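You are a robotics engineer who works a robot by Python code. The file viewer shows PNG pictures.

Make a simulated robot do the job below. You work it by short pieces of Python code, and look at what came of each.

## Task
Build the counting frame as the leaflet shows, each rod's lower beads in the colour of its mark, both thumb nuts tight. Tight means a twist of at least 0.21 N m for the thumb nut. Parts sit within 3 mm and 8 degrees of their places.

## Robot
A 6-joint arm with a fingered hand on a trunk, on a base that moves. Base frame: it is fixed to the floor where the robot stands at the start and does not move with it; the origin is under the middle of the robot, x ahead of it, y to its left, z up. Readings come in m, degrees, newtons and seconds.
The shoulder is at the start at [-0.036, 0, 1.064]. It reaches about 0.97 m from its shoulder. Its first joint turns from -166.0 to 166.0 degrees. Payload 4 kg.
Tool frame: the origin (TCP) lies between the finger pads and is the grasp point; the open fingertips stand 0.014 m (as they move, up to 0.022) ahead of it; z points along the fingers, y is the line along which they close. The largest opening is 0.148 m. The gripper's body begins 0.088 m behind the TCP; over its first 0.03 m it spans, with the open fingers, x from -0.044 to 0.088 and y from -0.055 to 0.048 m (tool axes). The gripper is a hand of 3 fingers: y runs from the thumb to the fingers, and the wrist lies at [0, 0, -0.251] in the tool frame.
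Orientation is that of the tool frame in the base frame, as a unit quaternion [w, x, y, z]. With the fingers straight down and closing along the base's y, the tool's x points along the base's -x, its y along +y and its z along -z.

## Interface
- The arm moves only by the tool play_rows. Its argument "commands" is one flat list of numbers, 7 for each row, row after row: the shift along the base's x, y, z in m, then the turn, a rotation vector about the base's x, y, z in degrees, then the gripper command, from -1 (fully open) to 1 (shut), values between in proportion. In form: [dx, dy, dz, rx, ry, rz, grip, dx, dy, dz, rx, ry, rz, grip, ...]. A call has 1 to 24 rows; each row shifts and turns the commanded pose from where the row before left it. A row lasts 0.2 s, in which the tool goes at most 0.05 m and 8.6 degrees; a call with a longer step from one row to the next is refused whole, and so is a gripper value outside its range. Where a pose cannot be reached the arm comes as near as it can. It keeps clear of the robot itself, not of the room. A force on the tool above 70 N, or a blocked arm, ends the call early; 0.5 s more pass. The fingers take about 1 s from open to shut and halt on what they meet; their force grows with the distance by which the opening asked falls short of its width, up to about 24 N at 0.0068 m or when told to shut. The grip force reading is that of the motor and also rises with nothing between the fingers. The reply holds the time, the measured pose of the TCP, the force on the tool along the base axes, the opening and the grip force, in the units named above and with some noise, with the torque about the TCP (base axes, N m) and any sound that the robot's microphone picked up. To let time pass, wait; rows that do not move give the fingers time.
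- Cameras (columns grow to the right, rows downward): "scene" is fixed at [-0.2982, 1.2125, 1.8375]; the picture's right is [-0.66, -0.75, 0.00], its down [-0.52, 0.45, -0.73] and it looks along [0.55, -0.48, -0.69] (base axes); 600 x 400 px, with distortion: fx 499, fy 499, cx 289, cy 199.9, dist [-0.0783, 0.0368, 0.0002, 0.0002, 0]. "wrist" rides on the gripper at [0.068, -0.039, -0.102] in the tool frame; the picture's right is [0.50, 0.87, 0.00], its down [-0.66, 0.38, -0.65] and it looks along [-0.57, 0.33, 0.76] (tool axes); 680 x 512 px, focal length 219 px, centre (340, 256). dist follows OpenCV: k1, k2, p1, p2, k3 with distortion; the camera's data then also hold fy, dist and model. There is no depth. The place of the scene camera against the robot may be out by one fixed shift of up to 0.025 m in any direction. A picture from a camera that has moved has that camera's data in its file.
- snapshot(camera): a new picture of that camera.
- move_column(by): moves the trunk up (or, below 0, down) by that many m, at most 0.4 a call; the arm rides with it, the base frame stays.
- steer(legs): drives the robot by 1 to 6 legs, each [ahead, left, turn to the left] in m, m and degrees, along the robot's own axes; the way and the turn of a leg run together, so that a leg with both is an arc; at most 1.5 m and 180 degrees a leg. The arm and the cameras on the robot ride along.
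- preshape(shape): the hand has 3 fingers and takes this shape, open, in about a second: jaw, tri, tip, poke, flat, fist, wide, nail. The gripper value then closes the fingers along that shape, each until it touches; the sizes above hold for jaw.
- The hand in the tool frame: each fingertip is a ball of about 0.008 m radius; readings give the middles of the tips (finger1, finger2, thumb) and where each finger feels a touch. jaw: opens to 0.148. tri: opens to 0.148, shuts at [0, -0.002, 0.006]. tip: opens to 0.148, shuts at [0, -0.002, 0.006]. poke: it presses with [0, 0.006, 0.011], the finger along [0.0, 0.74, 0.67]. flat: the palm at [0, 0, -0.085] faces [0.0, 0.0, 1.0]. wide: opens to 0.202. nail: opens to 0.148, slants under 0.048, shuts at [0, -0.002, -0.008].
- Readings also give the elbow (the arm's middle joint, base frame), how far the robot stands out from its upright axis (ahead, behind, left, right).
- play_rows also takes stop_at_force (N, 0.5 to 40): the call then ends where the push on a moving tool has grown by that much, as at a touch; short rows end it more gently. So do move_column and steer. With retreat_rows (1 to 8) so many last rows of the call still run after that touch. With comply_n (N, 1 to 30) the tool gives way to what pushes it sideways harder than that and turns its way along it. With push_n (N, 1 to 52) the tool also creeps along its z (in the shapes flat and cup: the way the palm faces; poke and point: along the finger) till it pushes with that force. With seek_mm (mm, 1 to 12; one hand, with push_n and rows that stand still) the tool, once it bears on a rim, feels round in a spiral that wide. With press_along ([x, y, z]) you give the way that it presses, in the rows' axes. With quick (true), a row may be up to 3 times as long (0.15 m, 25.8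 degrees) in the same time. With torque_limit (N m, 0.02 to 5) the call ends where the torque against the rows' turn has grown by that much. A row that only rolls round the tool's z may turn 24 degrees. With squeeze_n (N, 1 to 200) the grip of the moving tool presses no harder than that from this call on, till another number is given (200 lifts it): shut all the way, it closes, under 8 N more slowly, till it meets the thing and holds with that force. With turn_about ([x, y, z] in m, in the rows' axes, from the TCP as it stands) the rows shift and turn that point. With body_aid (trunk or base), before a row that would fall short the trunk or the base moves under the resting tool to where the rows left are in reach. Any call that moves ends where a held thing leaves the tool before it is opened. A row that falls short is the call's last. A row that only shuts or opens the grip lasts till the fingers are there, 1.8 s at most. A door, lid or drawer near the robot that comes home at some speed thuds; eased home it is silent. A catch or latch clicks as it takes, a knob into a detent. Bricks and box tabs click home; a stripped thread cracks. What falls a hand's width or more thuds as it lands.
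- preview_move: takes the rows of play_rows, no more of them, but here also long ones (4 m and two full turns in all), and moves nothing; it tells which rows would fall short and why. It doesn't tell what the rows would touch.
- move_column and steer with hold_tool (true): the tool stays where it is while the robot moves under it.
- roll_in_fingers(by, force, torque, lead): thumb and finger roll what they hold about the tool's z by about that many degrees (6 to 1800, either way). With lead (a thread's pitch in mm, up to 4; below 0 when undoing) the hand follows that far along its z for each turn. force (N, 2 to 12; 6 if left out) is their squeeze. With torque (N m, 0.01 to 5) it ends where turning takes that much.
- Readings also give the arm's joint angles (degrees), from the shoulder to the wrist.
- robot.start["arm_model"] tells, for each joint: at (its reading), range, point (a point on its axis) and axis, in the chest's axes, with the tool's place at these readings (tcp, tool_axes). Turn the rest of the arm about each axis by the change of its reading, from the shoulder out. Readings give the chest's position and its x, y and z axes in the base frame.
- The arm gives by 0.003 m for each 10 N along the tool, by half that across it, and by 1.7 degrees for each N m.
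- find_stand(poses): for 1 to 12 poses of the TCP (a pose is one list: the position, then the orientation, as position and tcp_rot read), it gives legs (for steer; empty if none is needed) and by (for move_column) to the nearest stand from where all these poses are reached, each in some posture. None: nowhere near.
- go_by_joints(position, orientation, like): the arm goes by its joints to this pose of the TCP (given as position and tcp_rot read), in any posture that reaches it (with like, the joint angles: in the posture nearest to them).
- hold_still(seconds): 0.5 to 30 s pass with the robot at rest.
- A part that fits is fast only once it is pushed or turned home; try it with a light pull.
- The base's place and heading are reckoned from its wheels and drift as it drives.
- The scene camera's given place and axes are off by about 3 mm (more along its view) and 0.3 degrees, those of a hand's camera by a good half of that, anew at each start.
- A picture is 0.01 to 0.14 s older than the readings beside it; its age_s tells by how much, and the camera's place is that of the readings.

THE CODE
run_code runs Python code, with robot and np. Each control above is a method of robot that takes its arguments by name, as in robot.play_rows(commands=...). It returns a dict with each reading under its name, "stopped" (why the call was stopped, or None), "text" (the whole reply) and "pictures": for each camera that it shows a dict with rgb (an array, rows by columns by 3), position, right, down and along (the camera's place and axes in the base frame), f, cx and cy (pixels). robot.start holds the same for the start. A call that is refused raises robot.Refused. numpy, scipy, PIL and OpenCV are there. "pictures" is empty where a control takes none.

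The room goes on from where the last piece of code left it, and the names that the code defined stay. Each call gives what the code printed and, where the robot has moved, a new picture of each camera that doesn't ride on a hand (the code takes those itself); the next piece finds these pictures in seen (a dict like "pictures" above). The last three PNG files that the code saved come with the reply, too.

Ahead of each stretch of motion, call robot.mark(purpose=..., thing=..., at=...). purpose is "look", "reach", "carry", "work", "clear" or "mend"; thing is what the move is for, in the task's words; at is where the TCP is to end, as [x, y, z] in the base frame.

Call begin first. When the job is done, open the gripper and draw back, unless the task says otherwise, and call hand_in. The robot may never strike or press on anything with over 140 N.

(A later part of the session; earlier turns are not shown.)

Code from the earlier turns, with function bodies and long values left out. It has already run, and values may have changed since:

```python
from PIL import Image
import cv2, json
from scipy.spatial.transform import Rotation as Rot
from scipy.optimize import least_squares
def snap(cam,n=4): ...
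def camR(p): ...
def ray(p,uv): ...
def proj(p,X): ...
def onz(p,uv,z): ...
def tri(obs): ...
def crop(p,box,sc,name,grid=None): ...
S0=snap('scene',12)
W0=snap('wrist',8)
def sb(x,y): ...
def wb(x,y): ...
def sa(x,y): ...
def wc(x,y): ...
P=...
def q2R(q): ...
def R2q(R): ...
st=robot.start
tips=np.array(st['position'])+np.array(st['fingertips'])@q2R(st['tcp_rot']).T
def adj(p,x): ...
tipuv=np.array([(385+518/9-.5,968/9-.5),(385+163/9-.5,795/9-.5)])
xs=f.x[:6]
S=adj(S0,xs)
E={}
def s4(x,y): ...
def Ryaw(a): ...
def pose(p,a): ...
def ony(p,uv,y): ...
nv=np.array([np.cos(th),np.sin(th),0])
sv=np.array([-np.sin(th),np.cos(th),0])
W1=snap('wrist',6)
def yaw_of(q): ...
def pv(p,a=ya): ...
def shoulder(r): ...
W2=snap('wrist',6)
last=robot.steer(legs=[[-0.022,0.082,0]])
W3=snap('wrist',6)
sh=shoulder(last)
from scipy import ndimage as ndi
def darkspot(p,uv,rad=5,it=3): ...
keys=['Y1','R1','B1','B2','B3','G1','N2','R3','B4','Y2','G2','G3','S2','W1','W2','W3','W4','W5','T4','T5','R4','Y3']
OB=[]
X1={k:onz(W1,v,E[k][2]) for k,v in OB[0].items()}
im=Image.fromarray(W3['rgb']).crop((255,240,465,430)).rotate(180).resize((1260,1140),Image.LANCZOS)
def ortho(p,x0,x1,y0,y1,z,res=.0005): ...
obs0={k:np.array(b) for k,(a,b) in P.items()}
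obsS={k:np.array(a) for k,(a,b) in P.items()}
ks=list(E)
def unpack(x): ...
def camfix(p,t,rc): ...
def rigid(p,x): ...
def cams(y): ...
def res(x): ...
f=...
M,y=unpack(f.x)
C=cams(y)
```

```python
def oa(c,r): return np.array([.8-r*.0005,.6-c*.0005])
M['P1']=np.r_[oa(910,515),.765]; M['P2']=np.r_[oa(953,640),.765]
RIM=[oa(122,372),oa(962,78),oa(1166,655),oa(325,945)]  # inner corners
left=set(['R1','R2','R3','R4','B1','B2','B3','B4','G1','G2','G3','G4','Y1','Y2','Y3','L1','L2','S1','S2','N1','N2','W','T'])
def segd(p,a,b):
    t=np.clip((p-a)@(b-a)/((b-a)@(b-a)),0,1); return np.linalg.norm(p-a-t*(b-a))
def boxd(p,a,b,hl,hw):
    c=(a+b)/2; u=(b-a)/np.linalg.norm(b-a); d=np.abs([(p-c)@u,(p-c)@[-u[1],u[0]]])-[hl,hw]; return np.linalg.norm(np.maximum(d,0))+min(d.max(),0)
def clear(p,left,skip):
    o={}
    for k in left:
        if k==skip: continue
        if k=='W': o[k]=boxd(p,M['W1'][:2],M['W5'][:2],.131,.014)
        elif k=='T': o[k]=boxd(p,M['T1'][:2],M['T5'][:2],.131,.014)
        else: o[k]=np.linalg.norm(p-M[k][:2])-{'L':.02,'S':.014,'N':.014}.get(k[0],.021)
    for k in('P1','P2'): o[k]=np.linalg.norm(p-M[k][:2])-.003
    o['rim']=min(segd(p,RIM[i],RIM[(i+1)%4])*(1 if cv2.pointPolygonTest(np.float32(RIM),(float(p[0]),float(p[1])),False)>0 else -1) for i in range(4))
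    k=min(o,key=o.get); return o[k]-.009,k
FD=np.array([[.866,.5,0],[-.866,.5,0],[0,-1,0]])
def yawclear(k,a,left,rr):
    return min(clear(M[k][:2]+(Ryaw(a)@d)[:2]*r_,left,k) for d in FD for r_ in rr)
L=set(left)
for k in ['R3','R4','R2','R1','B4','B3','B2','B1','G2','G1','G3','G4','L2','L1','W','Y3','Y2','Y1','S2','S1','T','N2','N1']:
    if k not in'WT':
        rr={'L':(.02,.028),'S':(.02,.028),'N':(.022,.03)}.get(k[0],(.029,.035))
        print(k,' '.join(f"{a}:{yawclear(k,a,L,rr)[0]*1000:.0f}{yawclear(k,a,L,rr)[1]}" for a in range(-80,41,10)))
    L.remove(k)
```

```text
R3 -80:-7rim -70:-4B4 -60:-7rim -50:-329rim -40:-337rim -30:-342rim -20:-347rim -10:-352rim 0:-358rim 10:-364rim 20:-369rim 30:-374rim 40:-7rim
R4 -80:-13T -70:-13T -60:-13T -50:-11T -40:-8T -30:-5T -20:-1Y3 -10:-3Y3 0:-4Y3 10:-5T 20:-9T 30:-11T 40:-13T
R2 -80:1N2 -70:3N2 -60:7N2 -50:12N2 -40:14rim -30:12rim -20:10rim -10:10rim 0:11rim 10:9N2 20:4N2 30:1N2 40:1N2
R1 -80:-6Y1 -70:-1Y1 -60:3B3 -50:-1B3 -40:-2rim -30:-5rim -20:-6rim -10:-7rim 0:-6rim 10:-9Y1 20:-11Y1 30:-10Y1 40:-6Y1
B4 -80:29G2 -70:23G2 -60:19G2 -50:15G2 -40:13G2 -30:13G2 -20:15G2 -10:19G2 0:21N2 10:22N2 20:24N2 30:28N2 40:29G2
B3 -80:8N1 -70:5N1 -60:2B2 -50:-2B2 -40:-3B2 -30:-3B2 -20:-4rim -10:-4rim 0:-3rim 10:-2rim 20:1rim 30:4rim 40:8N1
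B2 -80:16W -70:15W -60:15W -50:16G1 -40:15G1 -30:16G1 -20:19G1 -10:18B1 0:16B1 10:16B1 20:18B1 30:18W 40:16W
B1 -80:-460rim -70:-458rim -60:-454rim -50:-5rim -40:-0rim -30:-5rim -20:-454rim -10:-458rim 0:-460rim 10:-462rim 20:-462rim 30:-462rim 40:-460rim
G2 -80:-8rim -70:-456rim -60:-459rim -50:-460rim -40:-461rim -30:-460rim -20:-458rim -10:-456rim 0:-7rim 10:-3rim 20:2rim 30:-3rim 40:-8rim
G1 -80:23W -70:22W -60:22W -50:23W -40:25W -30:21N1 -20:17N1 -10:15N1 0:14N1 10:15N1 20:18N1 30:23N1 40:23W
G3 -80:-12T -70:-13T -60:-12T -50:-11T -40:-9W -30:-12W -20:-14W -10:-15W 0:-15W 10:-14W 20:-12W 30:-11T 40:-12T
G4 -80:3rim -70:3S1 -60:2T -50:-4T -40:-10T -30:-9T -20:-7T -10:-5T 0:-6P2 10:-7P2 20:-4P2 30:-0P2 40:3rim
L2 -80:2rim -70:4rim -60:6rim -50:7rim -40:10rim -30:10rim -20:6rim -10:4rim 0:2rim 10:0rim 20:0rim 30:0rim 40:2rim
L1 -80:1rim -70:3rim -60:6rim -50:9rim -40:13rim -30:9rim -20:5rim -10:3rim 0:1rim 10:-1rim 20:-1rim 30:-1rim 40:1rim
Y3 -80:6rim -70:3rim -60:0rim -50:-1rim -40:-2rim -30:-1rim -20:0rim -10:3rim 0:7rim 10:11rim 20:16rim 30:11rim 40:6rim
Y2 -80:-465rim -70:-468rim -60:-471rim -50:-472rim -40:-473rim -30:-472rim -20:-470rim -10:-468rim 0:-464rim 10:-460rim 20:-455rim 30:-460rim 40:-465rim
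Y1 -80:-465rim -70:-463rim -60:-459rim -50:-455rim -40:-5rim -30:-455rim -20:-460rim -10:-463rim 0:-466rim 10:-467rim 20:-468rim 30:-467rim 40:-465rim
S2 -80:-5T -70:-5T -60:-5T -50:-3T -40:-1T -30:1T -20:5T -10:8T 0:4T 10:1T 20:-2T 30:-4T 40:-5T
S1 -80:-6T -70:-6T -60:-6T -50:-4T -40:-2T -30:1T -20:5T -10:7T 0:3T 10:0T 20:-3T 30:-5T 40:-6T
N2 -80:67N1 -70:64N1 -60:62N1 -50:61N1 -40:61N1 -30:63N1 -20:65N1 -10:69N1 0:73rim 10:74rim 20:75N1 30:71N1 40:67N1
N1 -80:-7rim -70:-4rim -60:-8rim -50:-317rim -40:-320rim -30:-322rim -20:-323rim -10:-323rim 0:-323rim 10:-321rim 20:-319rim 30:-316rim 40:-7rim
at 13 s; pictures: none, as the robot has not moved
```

```python
from scipy.spatial.transform import Slerp
from scipy.interpolate import splprep, splev
def g_of(w): return float(np.clip(1-2*w/.148,-1,1))
cmd=dict(p=np.array(last['position']),R=Ryaw(14.1),g=-1.)
LOG=[]
def brief(r):
    print('t',r['time_s'],'p',r['position'],'yaw %.1f'%yaw_of(r['tcp_rot']),'F',r['force'],'M',r['moment'],'w',r['width'],'gf',r['gripper_force'],'dp',(np.array(r['position'])-cmd['p']).round(4),'stop:',r['stopped'])
    ex=[l for l in r['text'].split('\n') if l.split(':')[0] not in('time_s','position','tcp_rot','force','moment','width','gripper_force','shape','fingertips','joint angles','elbow','trunk travel left (down, up)','robot x, y, heading','stands out','chest position','chest axes','stops so far')]
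    if ex: print('  ',' | '.join(ex))
def play(rows,quiet=False,**kw):
    global last
    rows=np.array(rows,float).reshape(-1,7)
    r=robot.play_rows(commands=[float(v) for v in rows.ravel()],**kw); last=r; LOG.append(r)
    for w in rows:
        cmd['p']=cmd['p']+w[:3]; cmd['R']=Rot.from_rotvec(w[3:6],degrees=True).as_matrix()@cmd['R']
    cmd['g']=rows[-1,6]
    if r['stopped'] or 'push_n' in kw or 'comply_n' in kw:
        cmd['p']=np.array(r['position'])
        if 'torque_limit' in kw or 'comply_n' in kw: cmd['R']=q2R(r['tcp_rot'])
    if not quiet: brief(r)
    return r
def path(pts,rad=.04):
    # polyline with rounded corners
    pts=[np.array(p,float) for p in pts]; out=[pts[0]]
    for a,b,c in zip(pts,pts[1:],pts[2:]):
        la,lc=np.linalg.norm(a-b),np.linalg.norm(c-b); ra=min(rad,la*.5); rc=min(rad,lc*.5)
        A=b+(a-b)/max(la,1e-9)*ra; Cc=b+(c-b)/max(lc,1e-9)*rc
        out+=[(1-t)**2*A+2*t*(1-t)*b+t*t*Cc for t in np.linspace(0,1,12)]
    out.append(pts[-1]); return np.array(out)
def plan(pts,R=None,g=None,v=.045,rad=.04,turn=(0,1),gr=(0,1),n=None,ramp=2.5):
    Q=path([cmd['p']]+list(pts),rad); s=np.r_[0,np.cumsum(np.linalg.norm(np.diff(Q,axis=0),axis=1))]
    if R is None: R=cmd['R']
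    elif np.isscalar(R): R=Ryaw(R)
    rv=Rot.from_matrix(R@cmd['R'].T).as_rotvec(degrees=True)
    if g is None: g=cmd['g']
    N=n or 1
    while True:
        i=np.arange(N)+.5; wgt=np.minimum(1,np.minimum(i,N-i)/ramp); u=np.r_[0,np.cumsum(wgt)]/wgt.sum()
        Pp=np.array([np.interp(u*s[-1],s,Q[:,j]) for j in range(3)]).T
        tt=np.arange(N+1)/N; a=np.clip((u-turn[0])/(turn[1]-turn[0]),0,1)
        if np.linalg.norm(np.diff(Pp,axis=0),axis=1).max()<=v and np.diff(a).max()*np.linalg.norm(rv)<=8.4: break
        N+=1
    b=np.clip((u[1:]-gr[0])/(gr[1]-gr[0]),0,1)
    return np.c_[np.diff(Pp,axis=0),np.outer(np.diff(a),rv),cmd['g']+b*(g-cmd['g'])]
def go(pts,R=None,g=None,kw={},**k):
    rows=plan(pts,R,g,**k)
    for i in range(0,len(rows),24):
        r=play(rows[i:i+24],**kw)
        if r['stopped']: break
    return r
def mark(p,t,at): robot.mark(purpose=p,thing=t,at=[float(v) for v in at])
T=np.r_[M['R2'][:2],.815]
mark('reach','red bead',[T[0],T[1],.772])
last=robot.preshape(shape='tri'); print(last['fingertips'])
go([T+[0,0,.06],T],-30,g_of(.054),gr=(0,.7))
print(last['fingertips'],last['joint angles'])
Wa=snap('wrist',6); Image.fromarray(Wa['rgb']).resize((1360,1024),Image.BICUBIC).save('w.png'); print(Wa['position'])
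Sx=snap('scene',6); crop(Sx,(240,70,380,210),7,'a.png',10)
```

```text
[[0.0709, 0.041, 0.0059], [-0.0703, 0.0408, 0.0059], [-0.0001, -0.0816, 0.0063]]
t 16.4 p [0.6275, 0.3398, 0.8134] yaw -29.8 F [-0.6, 0.3, 0.3] M [0.0, 0.0, -0.01] w 0.0517 gf 0.1 dp [ 0.0008  0.0004 -0.0016] stop: None
   joints allow a turn about the tool's z of: [230.0, -110.0]
[[0.0261, 0.015, 0.0049], [-0.0261, 0.0155, 0.0055], [0.0002, -0.0333, 0.0052]] [16.5, 56.3, 0.0, 83.6, 2.1, 36.1, -64.2]
[0.5491 0.3386 0.9157]
at 16 s; pictures: scene, w.png, a.png
```

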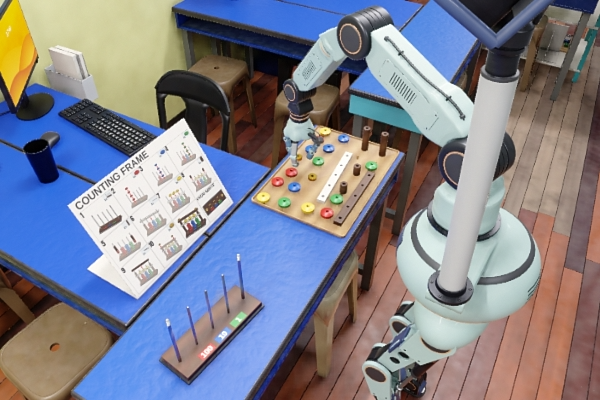

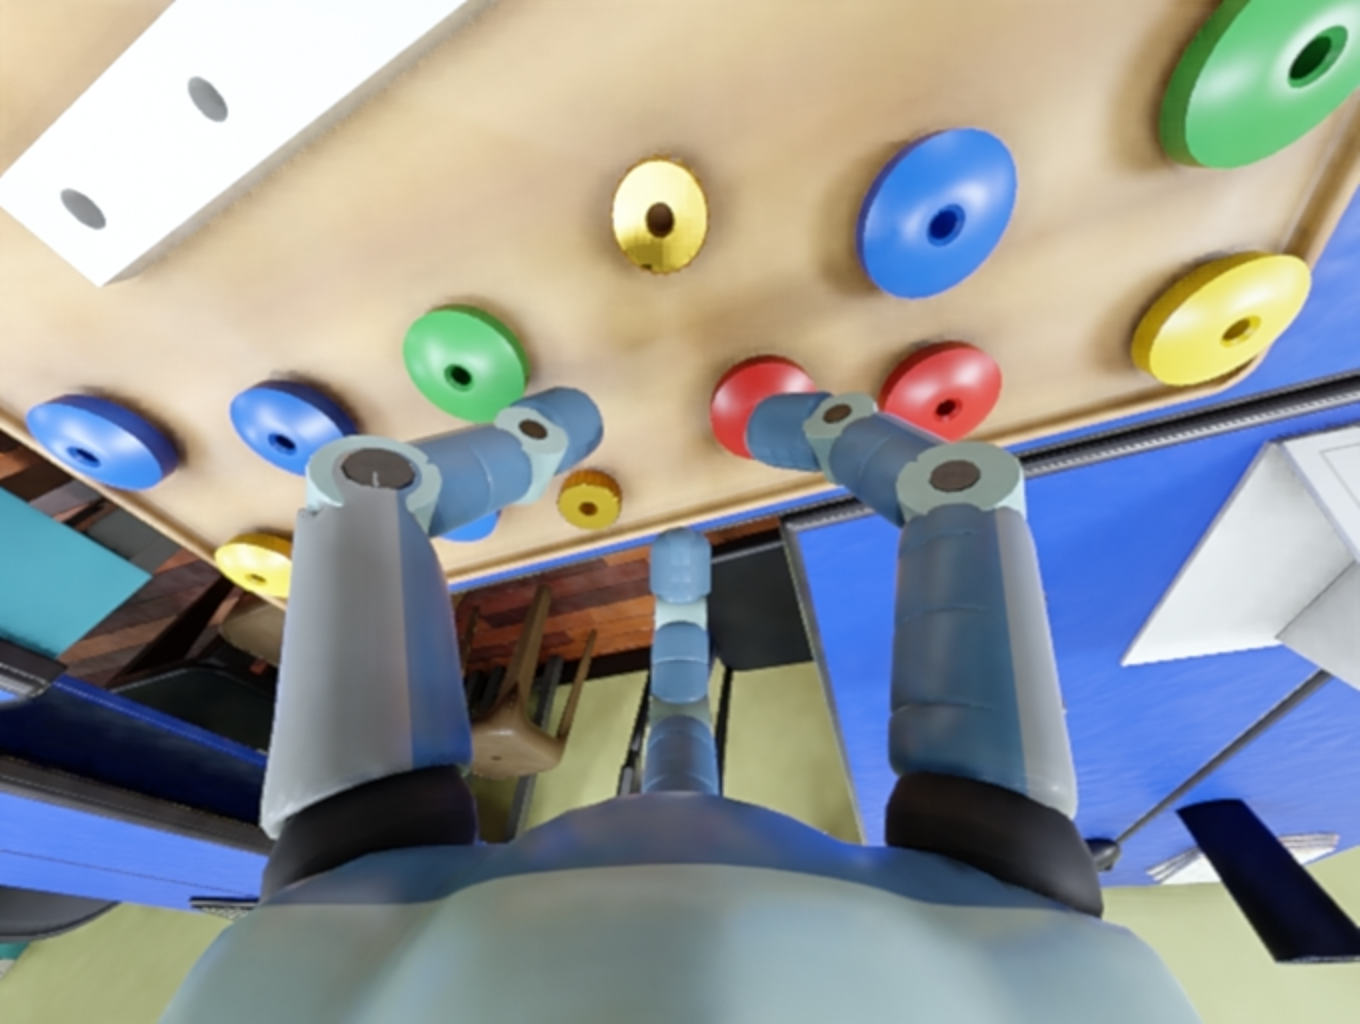

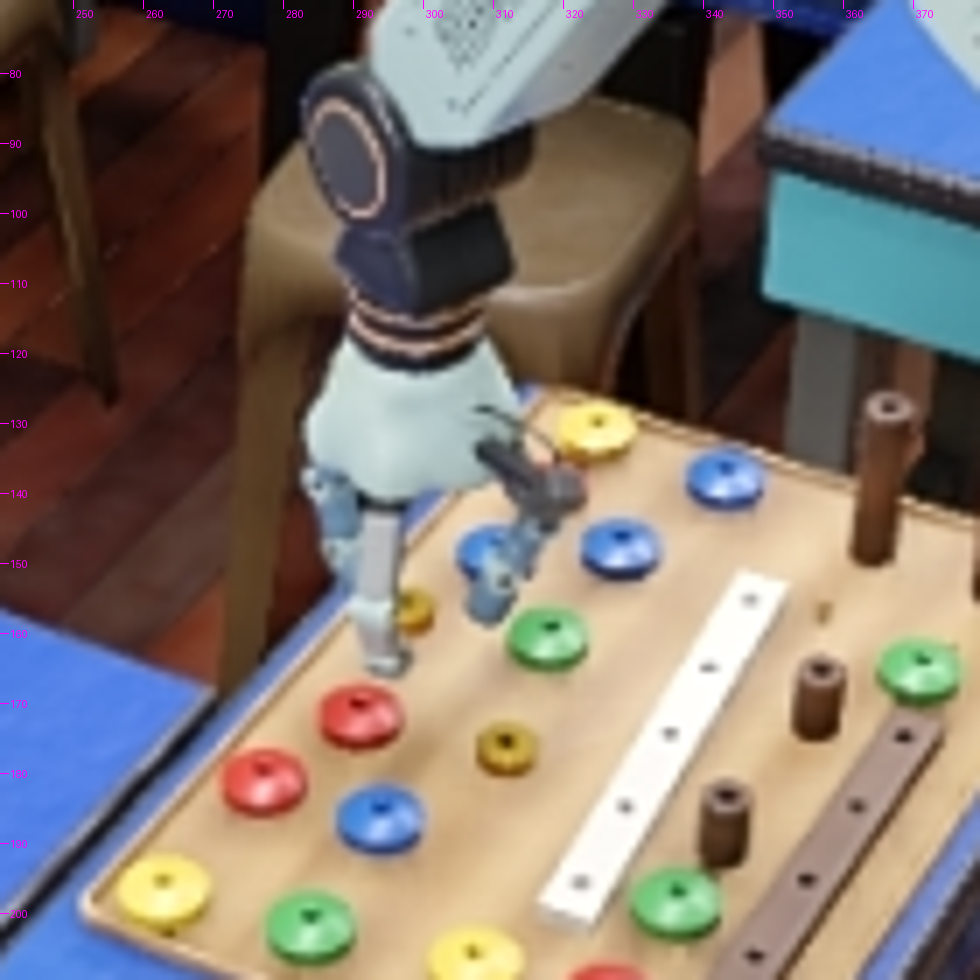

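```python
print(last['text'])
o={'N2':(659,219),'B4':(945,226),'G2':(1312,59),'Y2':(1238,329),'R3':(947,408),'G1':(459,376),'B2':(282,442),'B1':(83,457),'Y1':(256,577),'N1':(588,509),'W1':(83,208),'W2':(208,99)}
for k,v in o.items(): print(k,onz(Wa,np.array(v)/2-.5,M[k][2]),M[k])
f=least_squares(lambda x:np.concatenate([proj(adj(Wa,x),M[k])[0]-(np.array(v)/2-.5) for k,v in o.items()]),np.zeros(6)); print(f.x,np.abs(f.fun).max())
tp=np.array(last['position'])+np.array(last['fingertips'])@q2R(last['tcp_rot']).T
print(proj(C[0],tp),proj(Wa,tp)*2)
```

```text
time_s: 16.4
position: [0.6275, 0.3398, 0.8134]
tcp_rot: [0.001, 0.257, 0.966, 0.001]
force: [-0.6, 0.3, 0.3]
moment: [0.0, 0.0, -0.01]
width: 0.0517
gripper_force: 0.1
shape: tri
fingertips: [[0.0261, 0.015, 0.0049], [-0.0261, 0.0155, 0.0055], [0.0002, -0.0333, 0.0052]]
joint angles: [16.5, 56.3, 0.0, 83.6, 2.1, 36.1, -64.2]
elbow: [0.3892, 0.3534, 1.3221]
joints allow a turn about the tool's z of: [230.0, -110.0]
trunk travel left (down, up): [-0.315, 0.002]
robot x, y, heading: [0.0539, 0.3644, 14.1]
stands out: [0.618, 0.26, 0.364, 0.26]
chest position: [0.0201, 0.3561, 1.1698]
chest axes: [[0.9673, 0.2437, -0.0711], [-0.2443, 0.9697, 0.0001], [0.0689, 0.0173, 0.9975]]
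stops so far: 1
N2 [0.5678 0.3325 0.7639] [0.5687 0.3321 0.7639]
B4 [0.5688 0.4141 0.7681] [0.5689 0.4106 0.7681]
G2 [0.5356 0.4862 0.7693] [0.536  0.4814 0.7693]
Y2 [0.5969 0.5209 0.7687] [0.5963 0.5154 0.7687]
R3 [0.6259 0.438  0.7674] [0.6249 0.4341 0.7674]
G1 [0.6135 0.2611 0.7682] [0.6135 0.263  0.7682]
B2 [0.6402 0.1836 0.7686] [0.6401 0.1874 0.7686]
B1 [0.6474 0.0998 0.7685] [0.6466 0.1066 0.7685]
Y1 [0.7207 0.1222 0.7681] [0.72   0.1271 0.7681]
N1 [0.6789 0.2966 0.7634] [0.6768 0.2971 0.7634]
W1 [0.5657 0.167  0.763 ] [0.5676 0.1706 0.763 ]
W2 [0.5428 0.2196 0.7638] [0.5444 0.2214 0.7638]
[ 0.0016 -0.0013 -0.0037  0.001   0.0027  0.006 ] 1.3110850222296335
[[295.3115 162.7291]
 [291.8365 153.0198]
 [308.1278 156.0055]] [[775.8824 431.7442]
 [683.5655 545.108 ]
 [579.6129 425.994 ]]
at 16 s; pictures: none, as the robot has not moved
```

```python
crop(Wa,(560,0,680,210),7,'a.png',10)
crop(Wa,(240,150,520,310),5,'b.png',10)
crop(Wa,(0,140,280,310),5,'c.png',10)
print(onz(C[0],(240+359/7-.5,70+704/7-.5),.7685))
```

```text
[0.6301 0.3693 0.7685]
at 16 s; pictures: a.png, b.png, c.png
```

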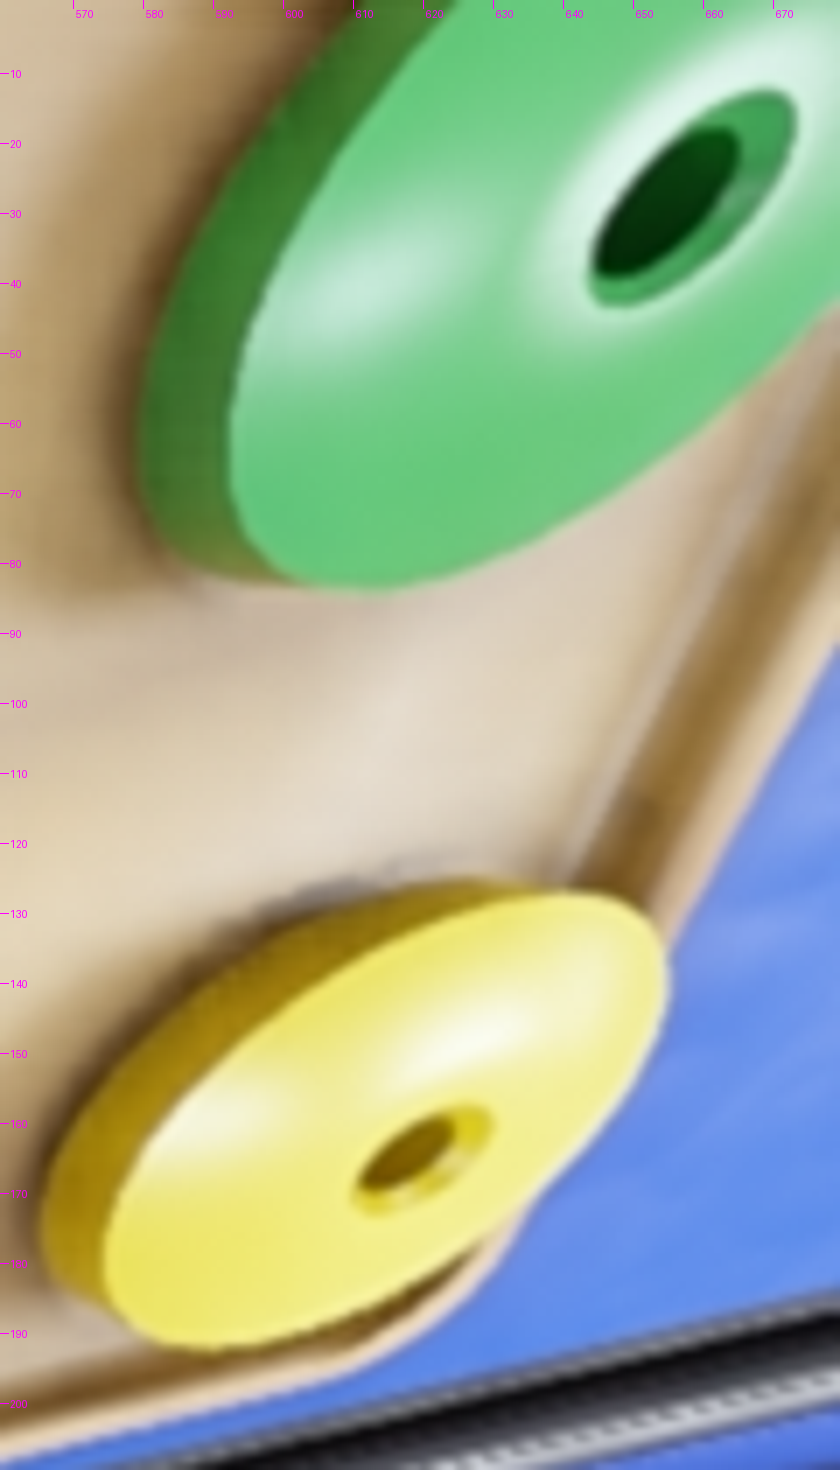

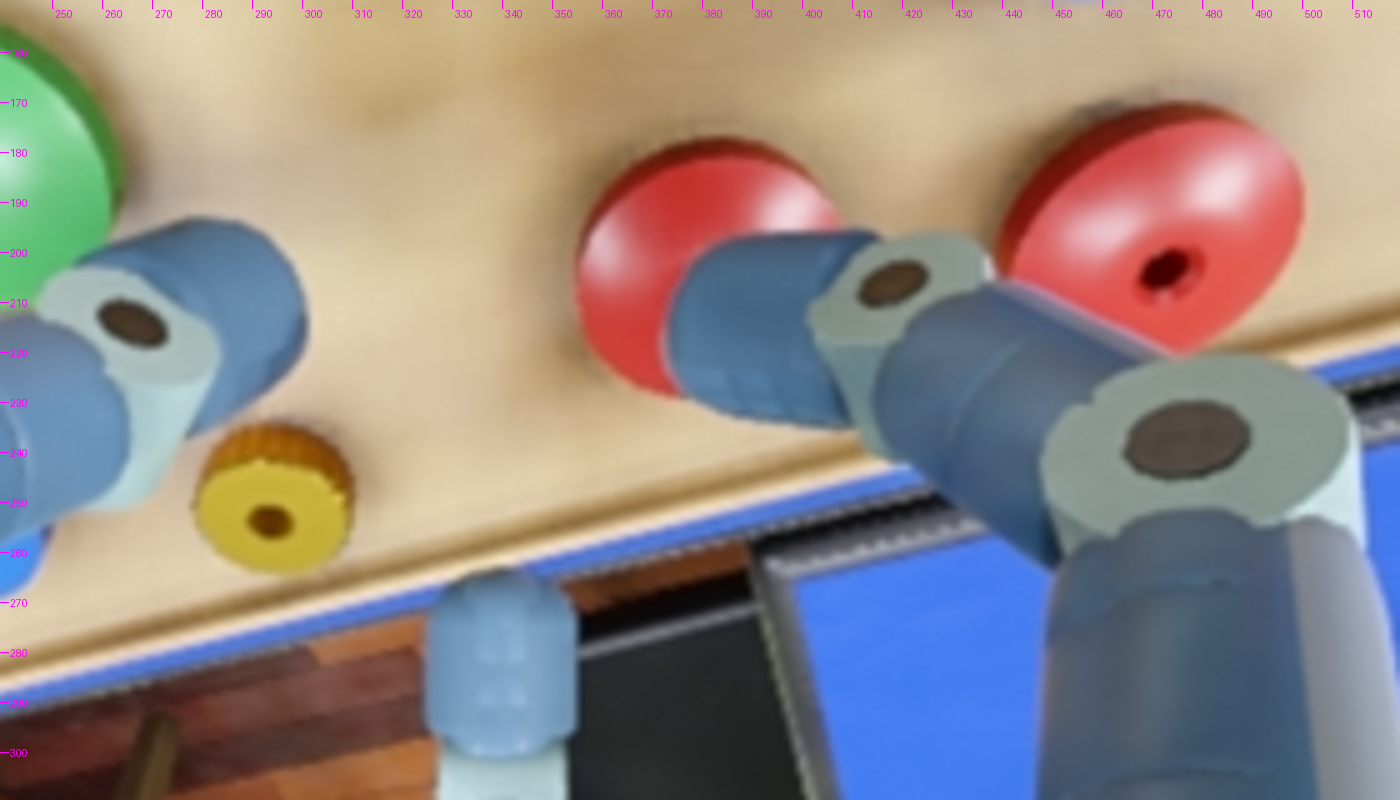

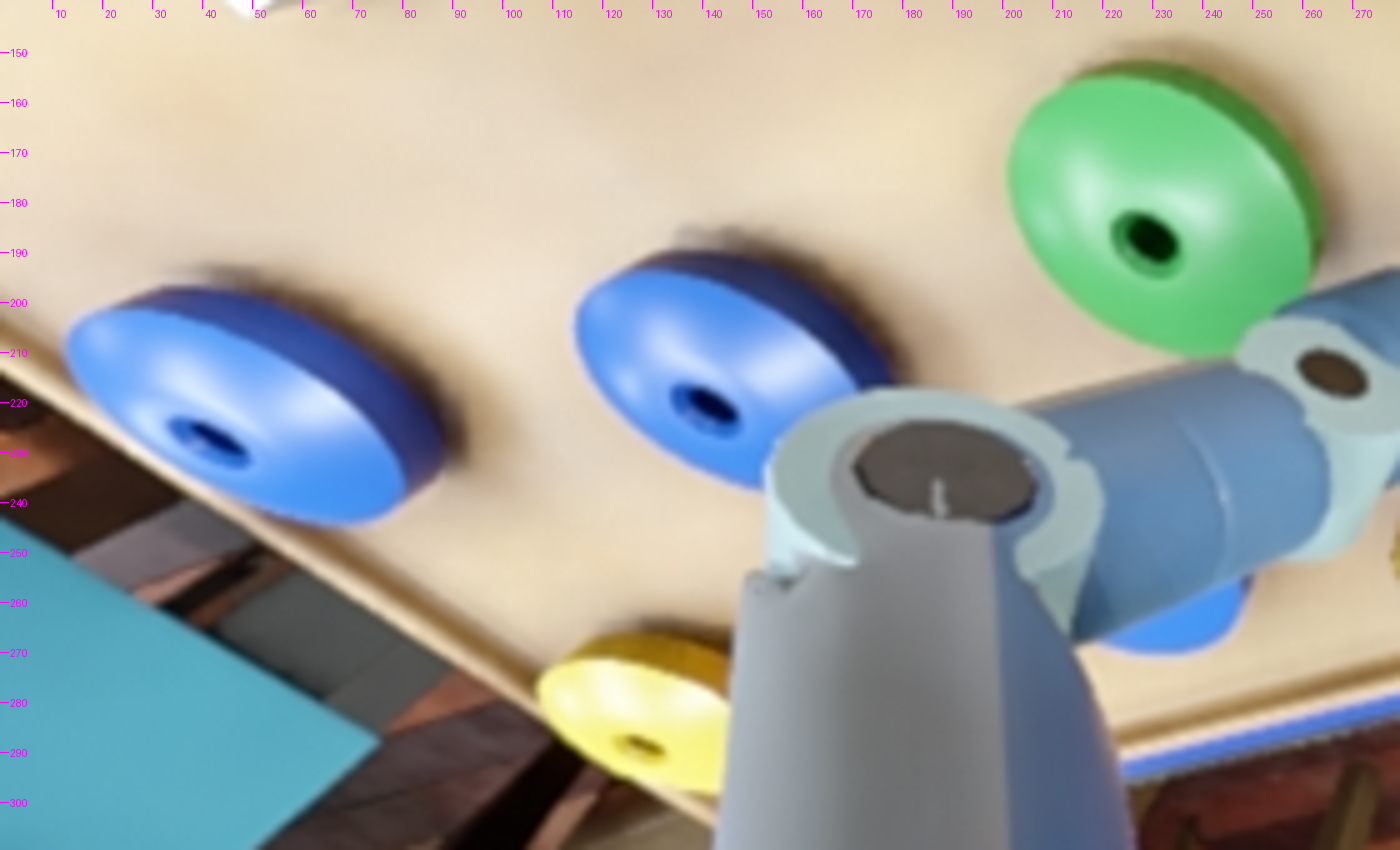

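```python
def ca(x,y): return (560+x/7-.5,y/7-.5)
G={'top':[ca(*p) for p in[(410,110),(320,205),(250,320),(229,440),(250,535),(370,591),(500,555),(660,450),(790,350)]],
 'bot':[ca(*p) for p in[(352,2),(270,105),(185,240),(140,380),(138,470),(160,535)]],
 'ch':[ca(*p) for p in[(765,89),(797,125),(770,195),(700,268),(622,308),(587,275),(620,190),(700,115)]],
 'ho':[ca(*p) for p in[(715,127),(741,155),(715,210),(660,258),(612,279),(594,258)]]}
Y={'top':[ca(*p) for p in[(570,888),(420,925),(270,1025),(150,1145),(104,1250),(140,1325),(220,1349),(350,1320),(470,1250),(600,1135),(668,990),(640,915)]],
 'bot':[ca(*p) for p in[(460,877),(340,905),(200,985),(90,1100),(42,1220)]],
 'ch':[ca(*p) for p in[(470,1104),(494,1125),(460,1175),(375,1215),(350,1195)]],'ho':[ca(*p) for p in[(440,1116),(456,1132),(425,1168),(375,1190),(358,1178)]]}
def res(x):
    R,z1,z2,rc,rh,z4=x[:6]; r=[]
    for D,c in((G,x[6:8]),(Y,x[8:10])):
        for k,(rr,z) in dict(top=(R,z1),bot=(R,z2),ch=(rc,.772),ho=(rh,z4)).items():
            r+=[np.linalg.norm(onz(Wa,uv,z)[:2]-c)-rr for uv in D[k]]
    return np.array(r)*1000
f=least_squares(res,[.02,.766,.76,.005,.0035,.771,.536,.482,.596,.516]); print(f.x,np.abs(f.fun).max(),f.fun.std())
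```

```text
[0.0204 0.7673 0.7583 0.005  0.0034 0.7705 0.5355 0.4844 0.5965 0.5183] 2.2552520420150852 0.4387680568362731
at 16 s; pictures: none, as the robot has not moved
```

```python
from PIL import ImageDraw
def samp(img,uv):
    return np.stack([ndi.map_coordinates(img[...,c],[uv[...,1],uv[...,0]],order=1,mode='nearest') for c in range(3)],-1)
def iscol(c,col):
    r,g,b=c[...,0],c[...,1],c[...,2]
    return {'R':(r>1.45*g)&(r>1.4*b)&(r>90),'G':(g>1.22*r)&(g>1.15*b),'B':(b>1.42*g)&(b>1.8*r)&(b>130),'Y':(r>1.4*b)&(g>.9*r)&(g>150),None:np.ones(r.shape,bool)}[col]
def circ(c,r,ang,A=np.eye(3)): return np.asarray(c)+r*(np.c_[np.cos(ang),np.sin(ang),0*ang]@A.T)
def edges(p,img,c,r,ang,rng,col,A=np.eye(3),inner=-2.,thr=6):
    uv=proj(p,circ(c,r,ang,A)); t=proj(p,circ(c,r,ang+.01,A))-uv; n=np.c_[t[:,1],-t[:,0]]; n/=np.linalg.norm(n,axis=1,keepdims=True)
    n*=np.sign(((uv-proj(p,c))*n).sum(1))[:,None]
    s=np.arange(-rng-1,rng+1.01,.25); pr=samp(img,uv[:,None]+s[None,:,None]*n[:,None])
    gm=np.linalg.norm(pr[:,4:]-pr[:,:-4],axis=2); ss=s[2:-2]; gm=ndi.gaussian_filter1d(gm,1.2,axis=1)
    i=(gm*np.exp(-.5*(ss/(rng*1.0))**2)).argmax(1)
    for _ in range(6):
        i=np.clip(i,1,len(ss)-2); a=np.arange(len(i)); i=i+(gm[a,i+1]>gm[a,i])*1-(gm[a,i-1]>gm[a,i])*1
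    i=np.clip(i,1,len(ss)-2); d=gm[a,i-1]-2*gm[a,i]+gm[a,i+1]; o=ss[i]+.25*np.clip(.5*(gm[a,i-1]-gm[a,i+1])/np.minimum(d,-1e-6),-1,1)
    e=uv+o[:,None]*n; ok=(gm[a,i]>thr)&(np.abs(o)<rng)&iscol(samp(img,e+inner*n),col)&(e[:,0]>2)&(e[:,0]<677)&(e[:,1]>2)&(e[:,1]<509)
    return e[ok],n[ok],ang[ok]
def fitcirc(p,c0,circs,free=(0,1),rngs=(4,2.5,1.5,1.2),A=np.eye(3),zprior=None):
    # circs: (radius, dz, colour, number of points)
    img=p['rgb'].astype(float); c=np.array(c0,float); free=list(free)
    for rng in rngs:
        Es=[edges(p,img,c+A[:,2]*dz,r,np.linspace(0,2*np.pi,n,endpoint=False),min(rng,max(1.2,.3*r*p['f']/np.linalg.norm(c-p['position']))),col,A) for r,dz,col,n in circs]
        def rs(x):
            cc=c.copy(); cc[free]=x
            o=[((proj(p,circ(cc+A[:,2]*dz,r,a,A))-e)*n).sum(1) for (r,dz,_,_),(e,n,a) in zip(circs,Es) if len(e)]
            if zprior: o.append([(cc[2]-zprior[0])/zprior[1]])
            return np.concatenate(o)
        f=least_squares(rs,c[free],loss='cauchy',f_scale=max(.3,rng/5),x_scale=.001); c[free]=f.x
    return c,dict(n=int((np.abs(f.fun)<.6).sum()),N=len(f.fun),med=round(float(np.median(np.abs(f.fun))),2),E=Es)
def show(p,items,name='w.png',pad=45,sc=7,pts=None):
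    uv=np.vstack([proj(p,x) for x in items]); x0,y0=np.maximum(uv.min(0)-pad,0).astype(int); x1,y1=np.minimum(uv.max(0)+pad,p['rgb'].shape[1::-1]).astype(int)
    sc=max(1,min(sc,int(1300/max(x1-x0,y1-y0))))
    im=crop(p,(x0,y0,x1,y1),sc,name,10 if sc>3 else 20); d=ImageDraw.Draw(im)
    for u,v in uv: X,Y_=(u-x0+.5)*sc,(v-y0+.5)*sc; d.ellipse([X-1,Y_-1,X+1,Y_+1],fill=(255,0,255))
    if pts is not None:
        for u,v in pts: X,Y_=(u-x0+.5)*sc,(v-y0+.5)*sc; d.ellipse([X-1,Y_-1,X+1,Y_+1],fill=(0,255,0))
    im.save(name)
A36=np.linspace(0,2*np.pi,36,endpoint=False)
BR=.0204; ZB=.772
def coarse(p,c,col,span=.012,R=BR,dz=-.0047):
    m=iscol(p['rgb'].astype(float),col).astype(float); best=None
    inn=np.vstack([circ([0,0,dz],R*k,A36) for k in(.55,.75,.92)]); out=circ([0,0,dz-.003],R*1.3,A36)
    for dx in np.arange(-span,span+1e-6,.0015):
        for dy in np.arange(-span,span+1e-6,.0015):
            cc=c+[dx,dy,0]; a=proj(p,inn+cc); b=proj(p,out+cc)
            s=ndi.map_coordinates(m,a.T[::-1],order=1).mean()-ndi.map_coordinates(m,b.T[::-1],order=1).mean()*.7
            if best is None or s>best[0]: best=(s,cc)
    return best[1]
def fitbead(p,c,col,free=(0,1),span=.012):
    c=np.array(c,float)
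    if span: c=coarse(p,c,col,span)
    return fitcirc(p,c,[(BR,-.0047,col,90),(.005,0,None,24)],free)
for k in['G1','B2','B4','G2','Y2','R3','B1']:
    c,i=fitbead(Wa,np.r_[M[k][:2],ZB],k[0]); c3,i3=fitbead(Wa,c,k[0],(0,1,2),0); print(k,c,i['n'],i['med'],c3,i3['n'],i3['med'],M[k])
c,i=fitbead(Wa,[.629,.368,ZB],'R'); print(c,i['n'],i['med'])
show(Wa,[circ(c+[0,0,-.0047],BR,A36),circ(c,.005,A36)],pts=i['E'][0][0])
```

```text
G1 [0.6125 0.2635 0.772 ] 78 0.24 [0.6131 0.2625 0.7701] 88 0.16 [0.6135 0.263  0.7682]
B2 [0.639  0.1878 0.772 ] 60 0.23 [0.6402 0.1849 0.7694] 60 0.09 [0.6401 0.1874 0.7686]
B4 [0.5682 0.412  0.772 ] 88 0.29 [0.5683 0.4126 0.7707] 99 0.15 [0.5689 0.4106 0.7681]
G2 [0.5424 0.4794 0.772 ] 7 0.38 [0.542  0.4828 0.768 ] 7 0.45 [0.536  0.4814 0.7693]
Y2 [0.5965 0.518  0.772 ] 87 0.2 [0.5963 0.5173 0.7725] 87 0.17 [0.5963 0.5154 0.7687]
R3 [0.6222 0.4354 0.772 ] 30 0.38 [0.6246 0.4357 0.771 ] 65 0.13 [0.6249 0.4341 0.7674]
B1 [0.6449 0.1064 0.772 ] 65 0.27 [0.6457 0.1047 0.7709] 69 0.25 [0.6466 0.1066 0.7685]
[0.6267 0.3694 0.772 ] 44 0.38
at 16 s; pictures: w.png
```

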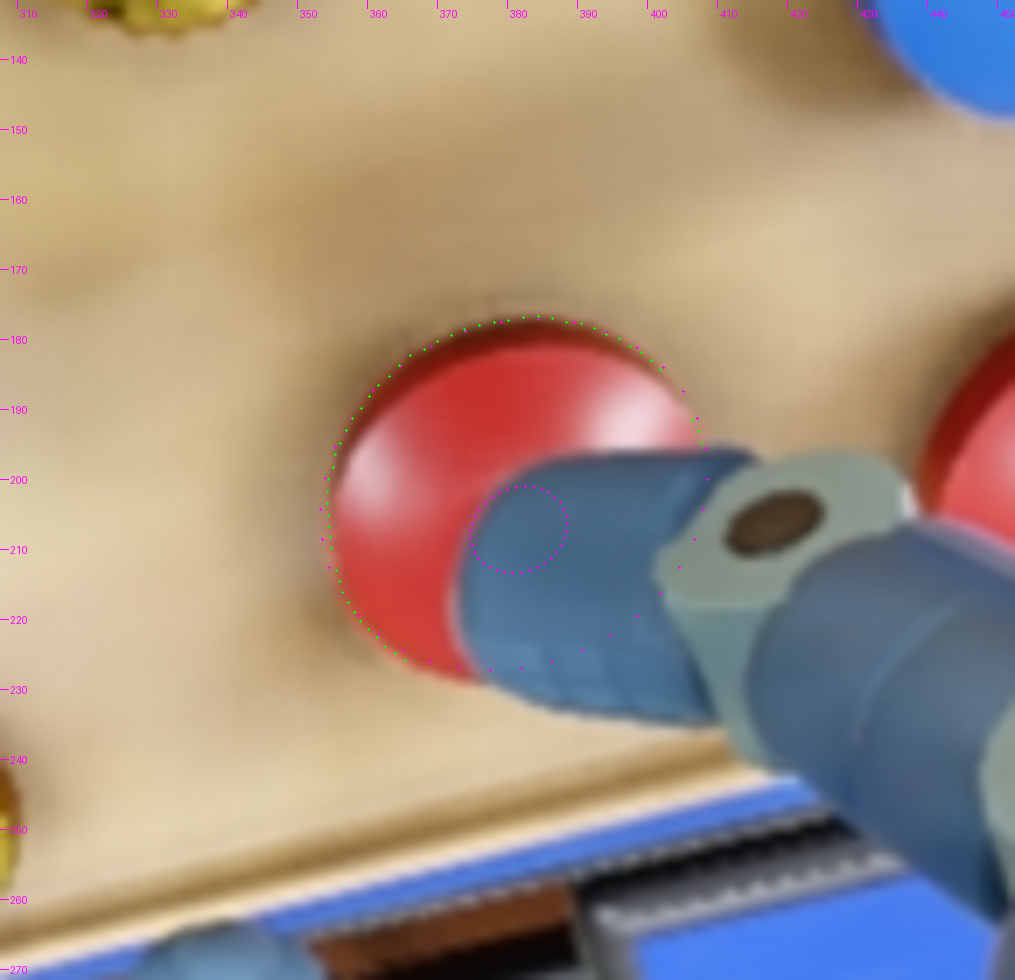

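```python
def fitarcs(p,c0,arcs,free=(0,1),rngs=(4,2.5,1.5),A=np.eye(3),zprior=None,chroma=False,thr=6):
    # arcs: (radius, dz, colour, n, side) side: 0 whole, 1 near half, -1 far half
    img=p['rgb'].astype(float); c=np.array(c0,float); free=list(free)
    if chroma: img=img/(img.sum(2,keepdims=True)+25)*450
    for rng in rngs:
        v=A.T@(p['position']-c); a0=np.arctan2(v[1],v[0]); Es=[]
        for r,dz,col,n,side in arcs:
            ang=np.linspace(0,2*np.pi,n,endpoint=False) if side==0 else a0+(0 if side>0 else np.pi)+np.linspace(-1.35,1.35,n)
            Es.append(edges(p,img,c+A[:,2]*dz,r,ang,min(rng,max(1.2,.3*r*p['f']/np.linalg.norm(c-p['position']))),col,A,thr=thr))
        def rs(x):
            cc=c.copy(); cc[free]=x
            o=[((proj(p,circ(cc+A[:,2]*ar[1],ar[0],a,A))-e)*n).sum(1) for ar,(e,n,a) in zip(arcs,Es) if len(e)]
            if zprior: o.append([(cc[2]-zprior[0])/zprior[1]])
            return np.concatenate(o)
        f=least_squares(rs,c[free],loss='cauchy',f_scale=max(.3,rng/5),x_scale=.001); c[free]=f.x
    return c,dict(n=int((np.abs(f.fun)<.6).sum()),N=len(f.fun),med=round(float(np.median(np.abs(f.fun))),2),E=Es)
def fitbead(p,c,col,free=(0,1),span=.009,A=np.eye(3)):
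    c=np.array(c,float)
    if span: c=coarse(p,c,col,span,dz=-.007)
    c,_=fitarcs(p,c,[(BR,-.0047,col,45,-1),(BR,-.0135,col,45,1)],free,(6,4,2.5),A,chroma=True)
    return fitarcs(p,c,[(BR,-.0047,col,90,0),(.005,0,None,24,0)],free,(2,1.5,1.2),A)
def showbead(p,c,i,name='w.png',extra=[]): show(p,[circ(c+[0,0,-.0047],BR,A36),circ(c,.005,A36)]+extra,name,pts=i['E'][0][0])
ZB=.771
for k in['G1','B2','B4','Y2','R3','B1']:
    c,i=fitbead(Wa,np.r_[M[k][:2],ZB],k[0]); c3,i3=fitbead(Wa,c,k[0],(0,1,2),0); print(k,c,i['n'],i['med'],c3,i3['n'],i3['med'],M[k])
c,i=fitbead(Wa,[.629,.368,ZB],'R'); print(c,i['n'],i['med']); showbead(Wa,c,i,'a.png')
M['R2']=c
print([(a,yawclear('R2',a,left,(.029,.035))) for a in(-50,-40,-30,-20,-10)])
```

```text
G1 [0.6128 0.263  0.771 ] 89 0.21 [0.6131 0.2625 0.7701] 88 0.16 [0.6135 0.263  0.7682]
B2 [0.6395 0.1867 0.771 ] 63 0.15 [0.6402 0.1849 0.7694] 60 0.09 [0.6401 0.1874 0.7686]
B4 [0.5682 0.4125 0.771 ] 101 0.17 [0.5683 0.4126 0.7707] 99 0.15 [0.5689 0.4106 0.7681]
Y2 [0.5968 0.5193 0.771 ] 77 0.37 [0.5963 0.5173 0.7725] 87 0.17 [0.5963 0.5154 0.7687]
R3 [0.6246 0.4357 0.771 ] 66 0.12 [0.6246 0.4357 0.771 ] 66 0.12 [0.6249 0.4341 0.7674]
B1 [0.6456 0.1049 0.771 ] 69 0.25 [0.6457 0.1047 0.7709] 69 0.25 [0.6466 0.1066 0.7685]
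[0.6297 0.3709 0.771 ] 45 0.18
[(-50, (np.float64(-0.0012488026435468948), 'R3')), (-40, (np.float64(0.0011461204520195663), 'R3')), (-30, (np.float64(-0.001282829350821569), 'rim')), (-20, (np.float64(-0.0027886108245970334), 'rim')), (-10, (np.float64(-0.0032449044617996487), 'rim'))]
at 16 s; pictures: a.png
```

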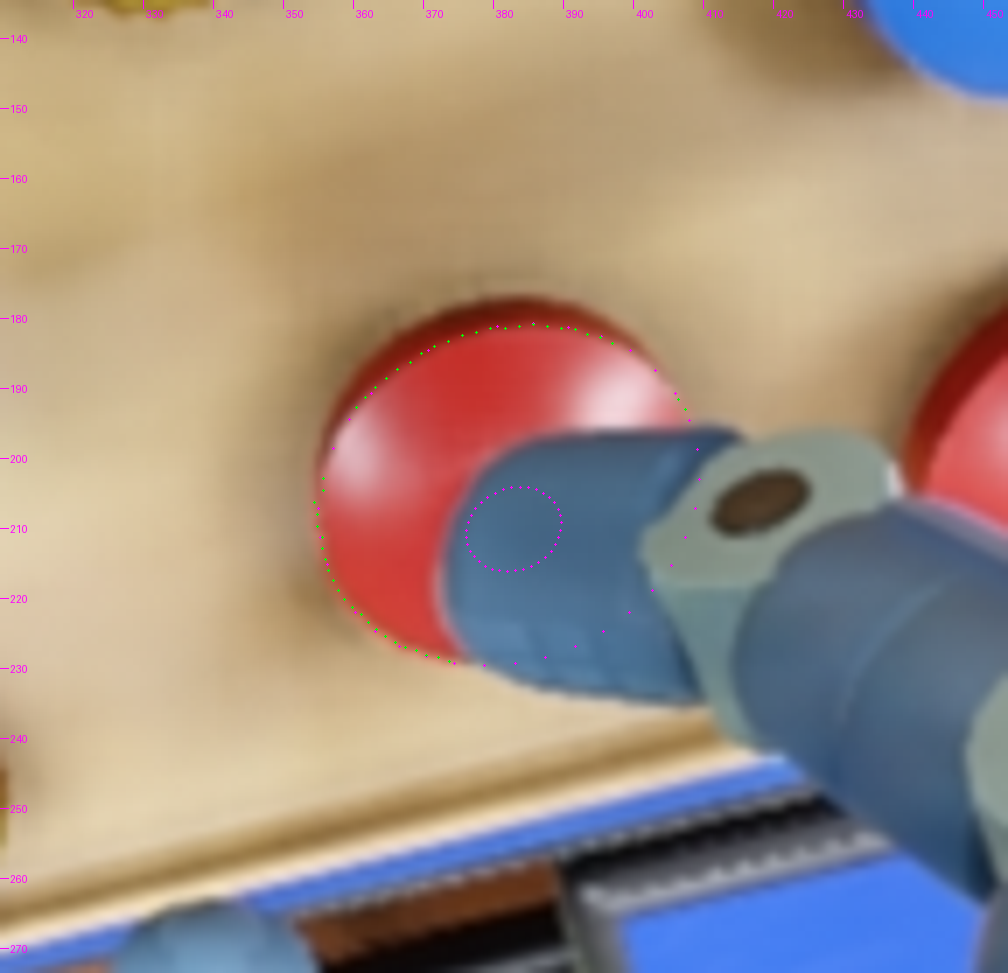

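```python
GC=np.array([0,-.002,0.])   # grip centre in the tool frame
def wpose(p):
    Rc=camR(p); return Rc,p['position']
CT=np.array([.068,-.039,-.102])
rt=np.array([.5,.866,0]); 
CR=q2R(st['tcp_rot']).T@camR(W0)   # camera axes in tool frame
print(CR)
def toolof(p):
    R=camR(p)@CR.T; return p['position']-R@CT,R
for w,r_ in((W0,st),(Wa,last)): print(toolof(w)[0],r_['position'])
bias=np.array([.0008,.0004,-.0012])
Rg=Ryaw(-38); T=np.r_[c[:2],.792]-Rg@GC-bias
go([T+[0,0,.006],T],Rg,v=.02,rad=.015)
Wb=snap('wrist',4); c,i=fitbead(Wb,c,'R'); c3,i3=fitbead(Wb,c,'R',(0,1,2),0); print(c,i['n'],i['med'],c3,i3['n'],i3['med'])
tp,tR=toolof(Wb); print(tp,tR.T@(c-tp),last['fingertips'])
showbead(Wb,c,i,'a.png',[tp+np.array(last['fingertips'])@tR.T])
Image.fromarray(ortho(Wb,.55,.72,.28,.48,.758,.0002)).save('b.png')
```

```text
[[ 0.4995 -0.6557 -0.5662]
 [ 0.8664  0.3792  0.3251]
 [ 0.0015 -0.6528  0.7575]]
[0.398  0.0183 1.0295] [0.3969, 0.0183, 1.0292]
[0.6278 0.3389 0.814 ] [0.6275, 0.3398, 0.8134]
t 17.5 p [0.6305, 0.3725, 0.7916] yaw -37.8 F [0.5, 0.1, -0.2] M [0.03, 0.03, 0.0] w 0.0544 gf 0.0 dp [ 0.0004  0.0005 -0.0016] stop: None
   joints allow a turn about the tool's z of: [220.0, -120.0]
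[0.6304 0.37   0.771 ] 93 0.11 [0.6304 0.37   0.7711] 94 0.11
[0.6305 0.3723 0.7928] [-0.0013 -0.0019  0.0218] [[0.0303, 0.0175, 0.0051], [-0.0302, 0.0168, 0.0061], [0.0004, -0.0347, 0.0058]]
at 18 s; pictures: scene, a.png, b.png
```

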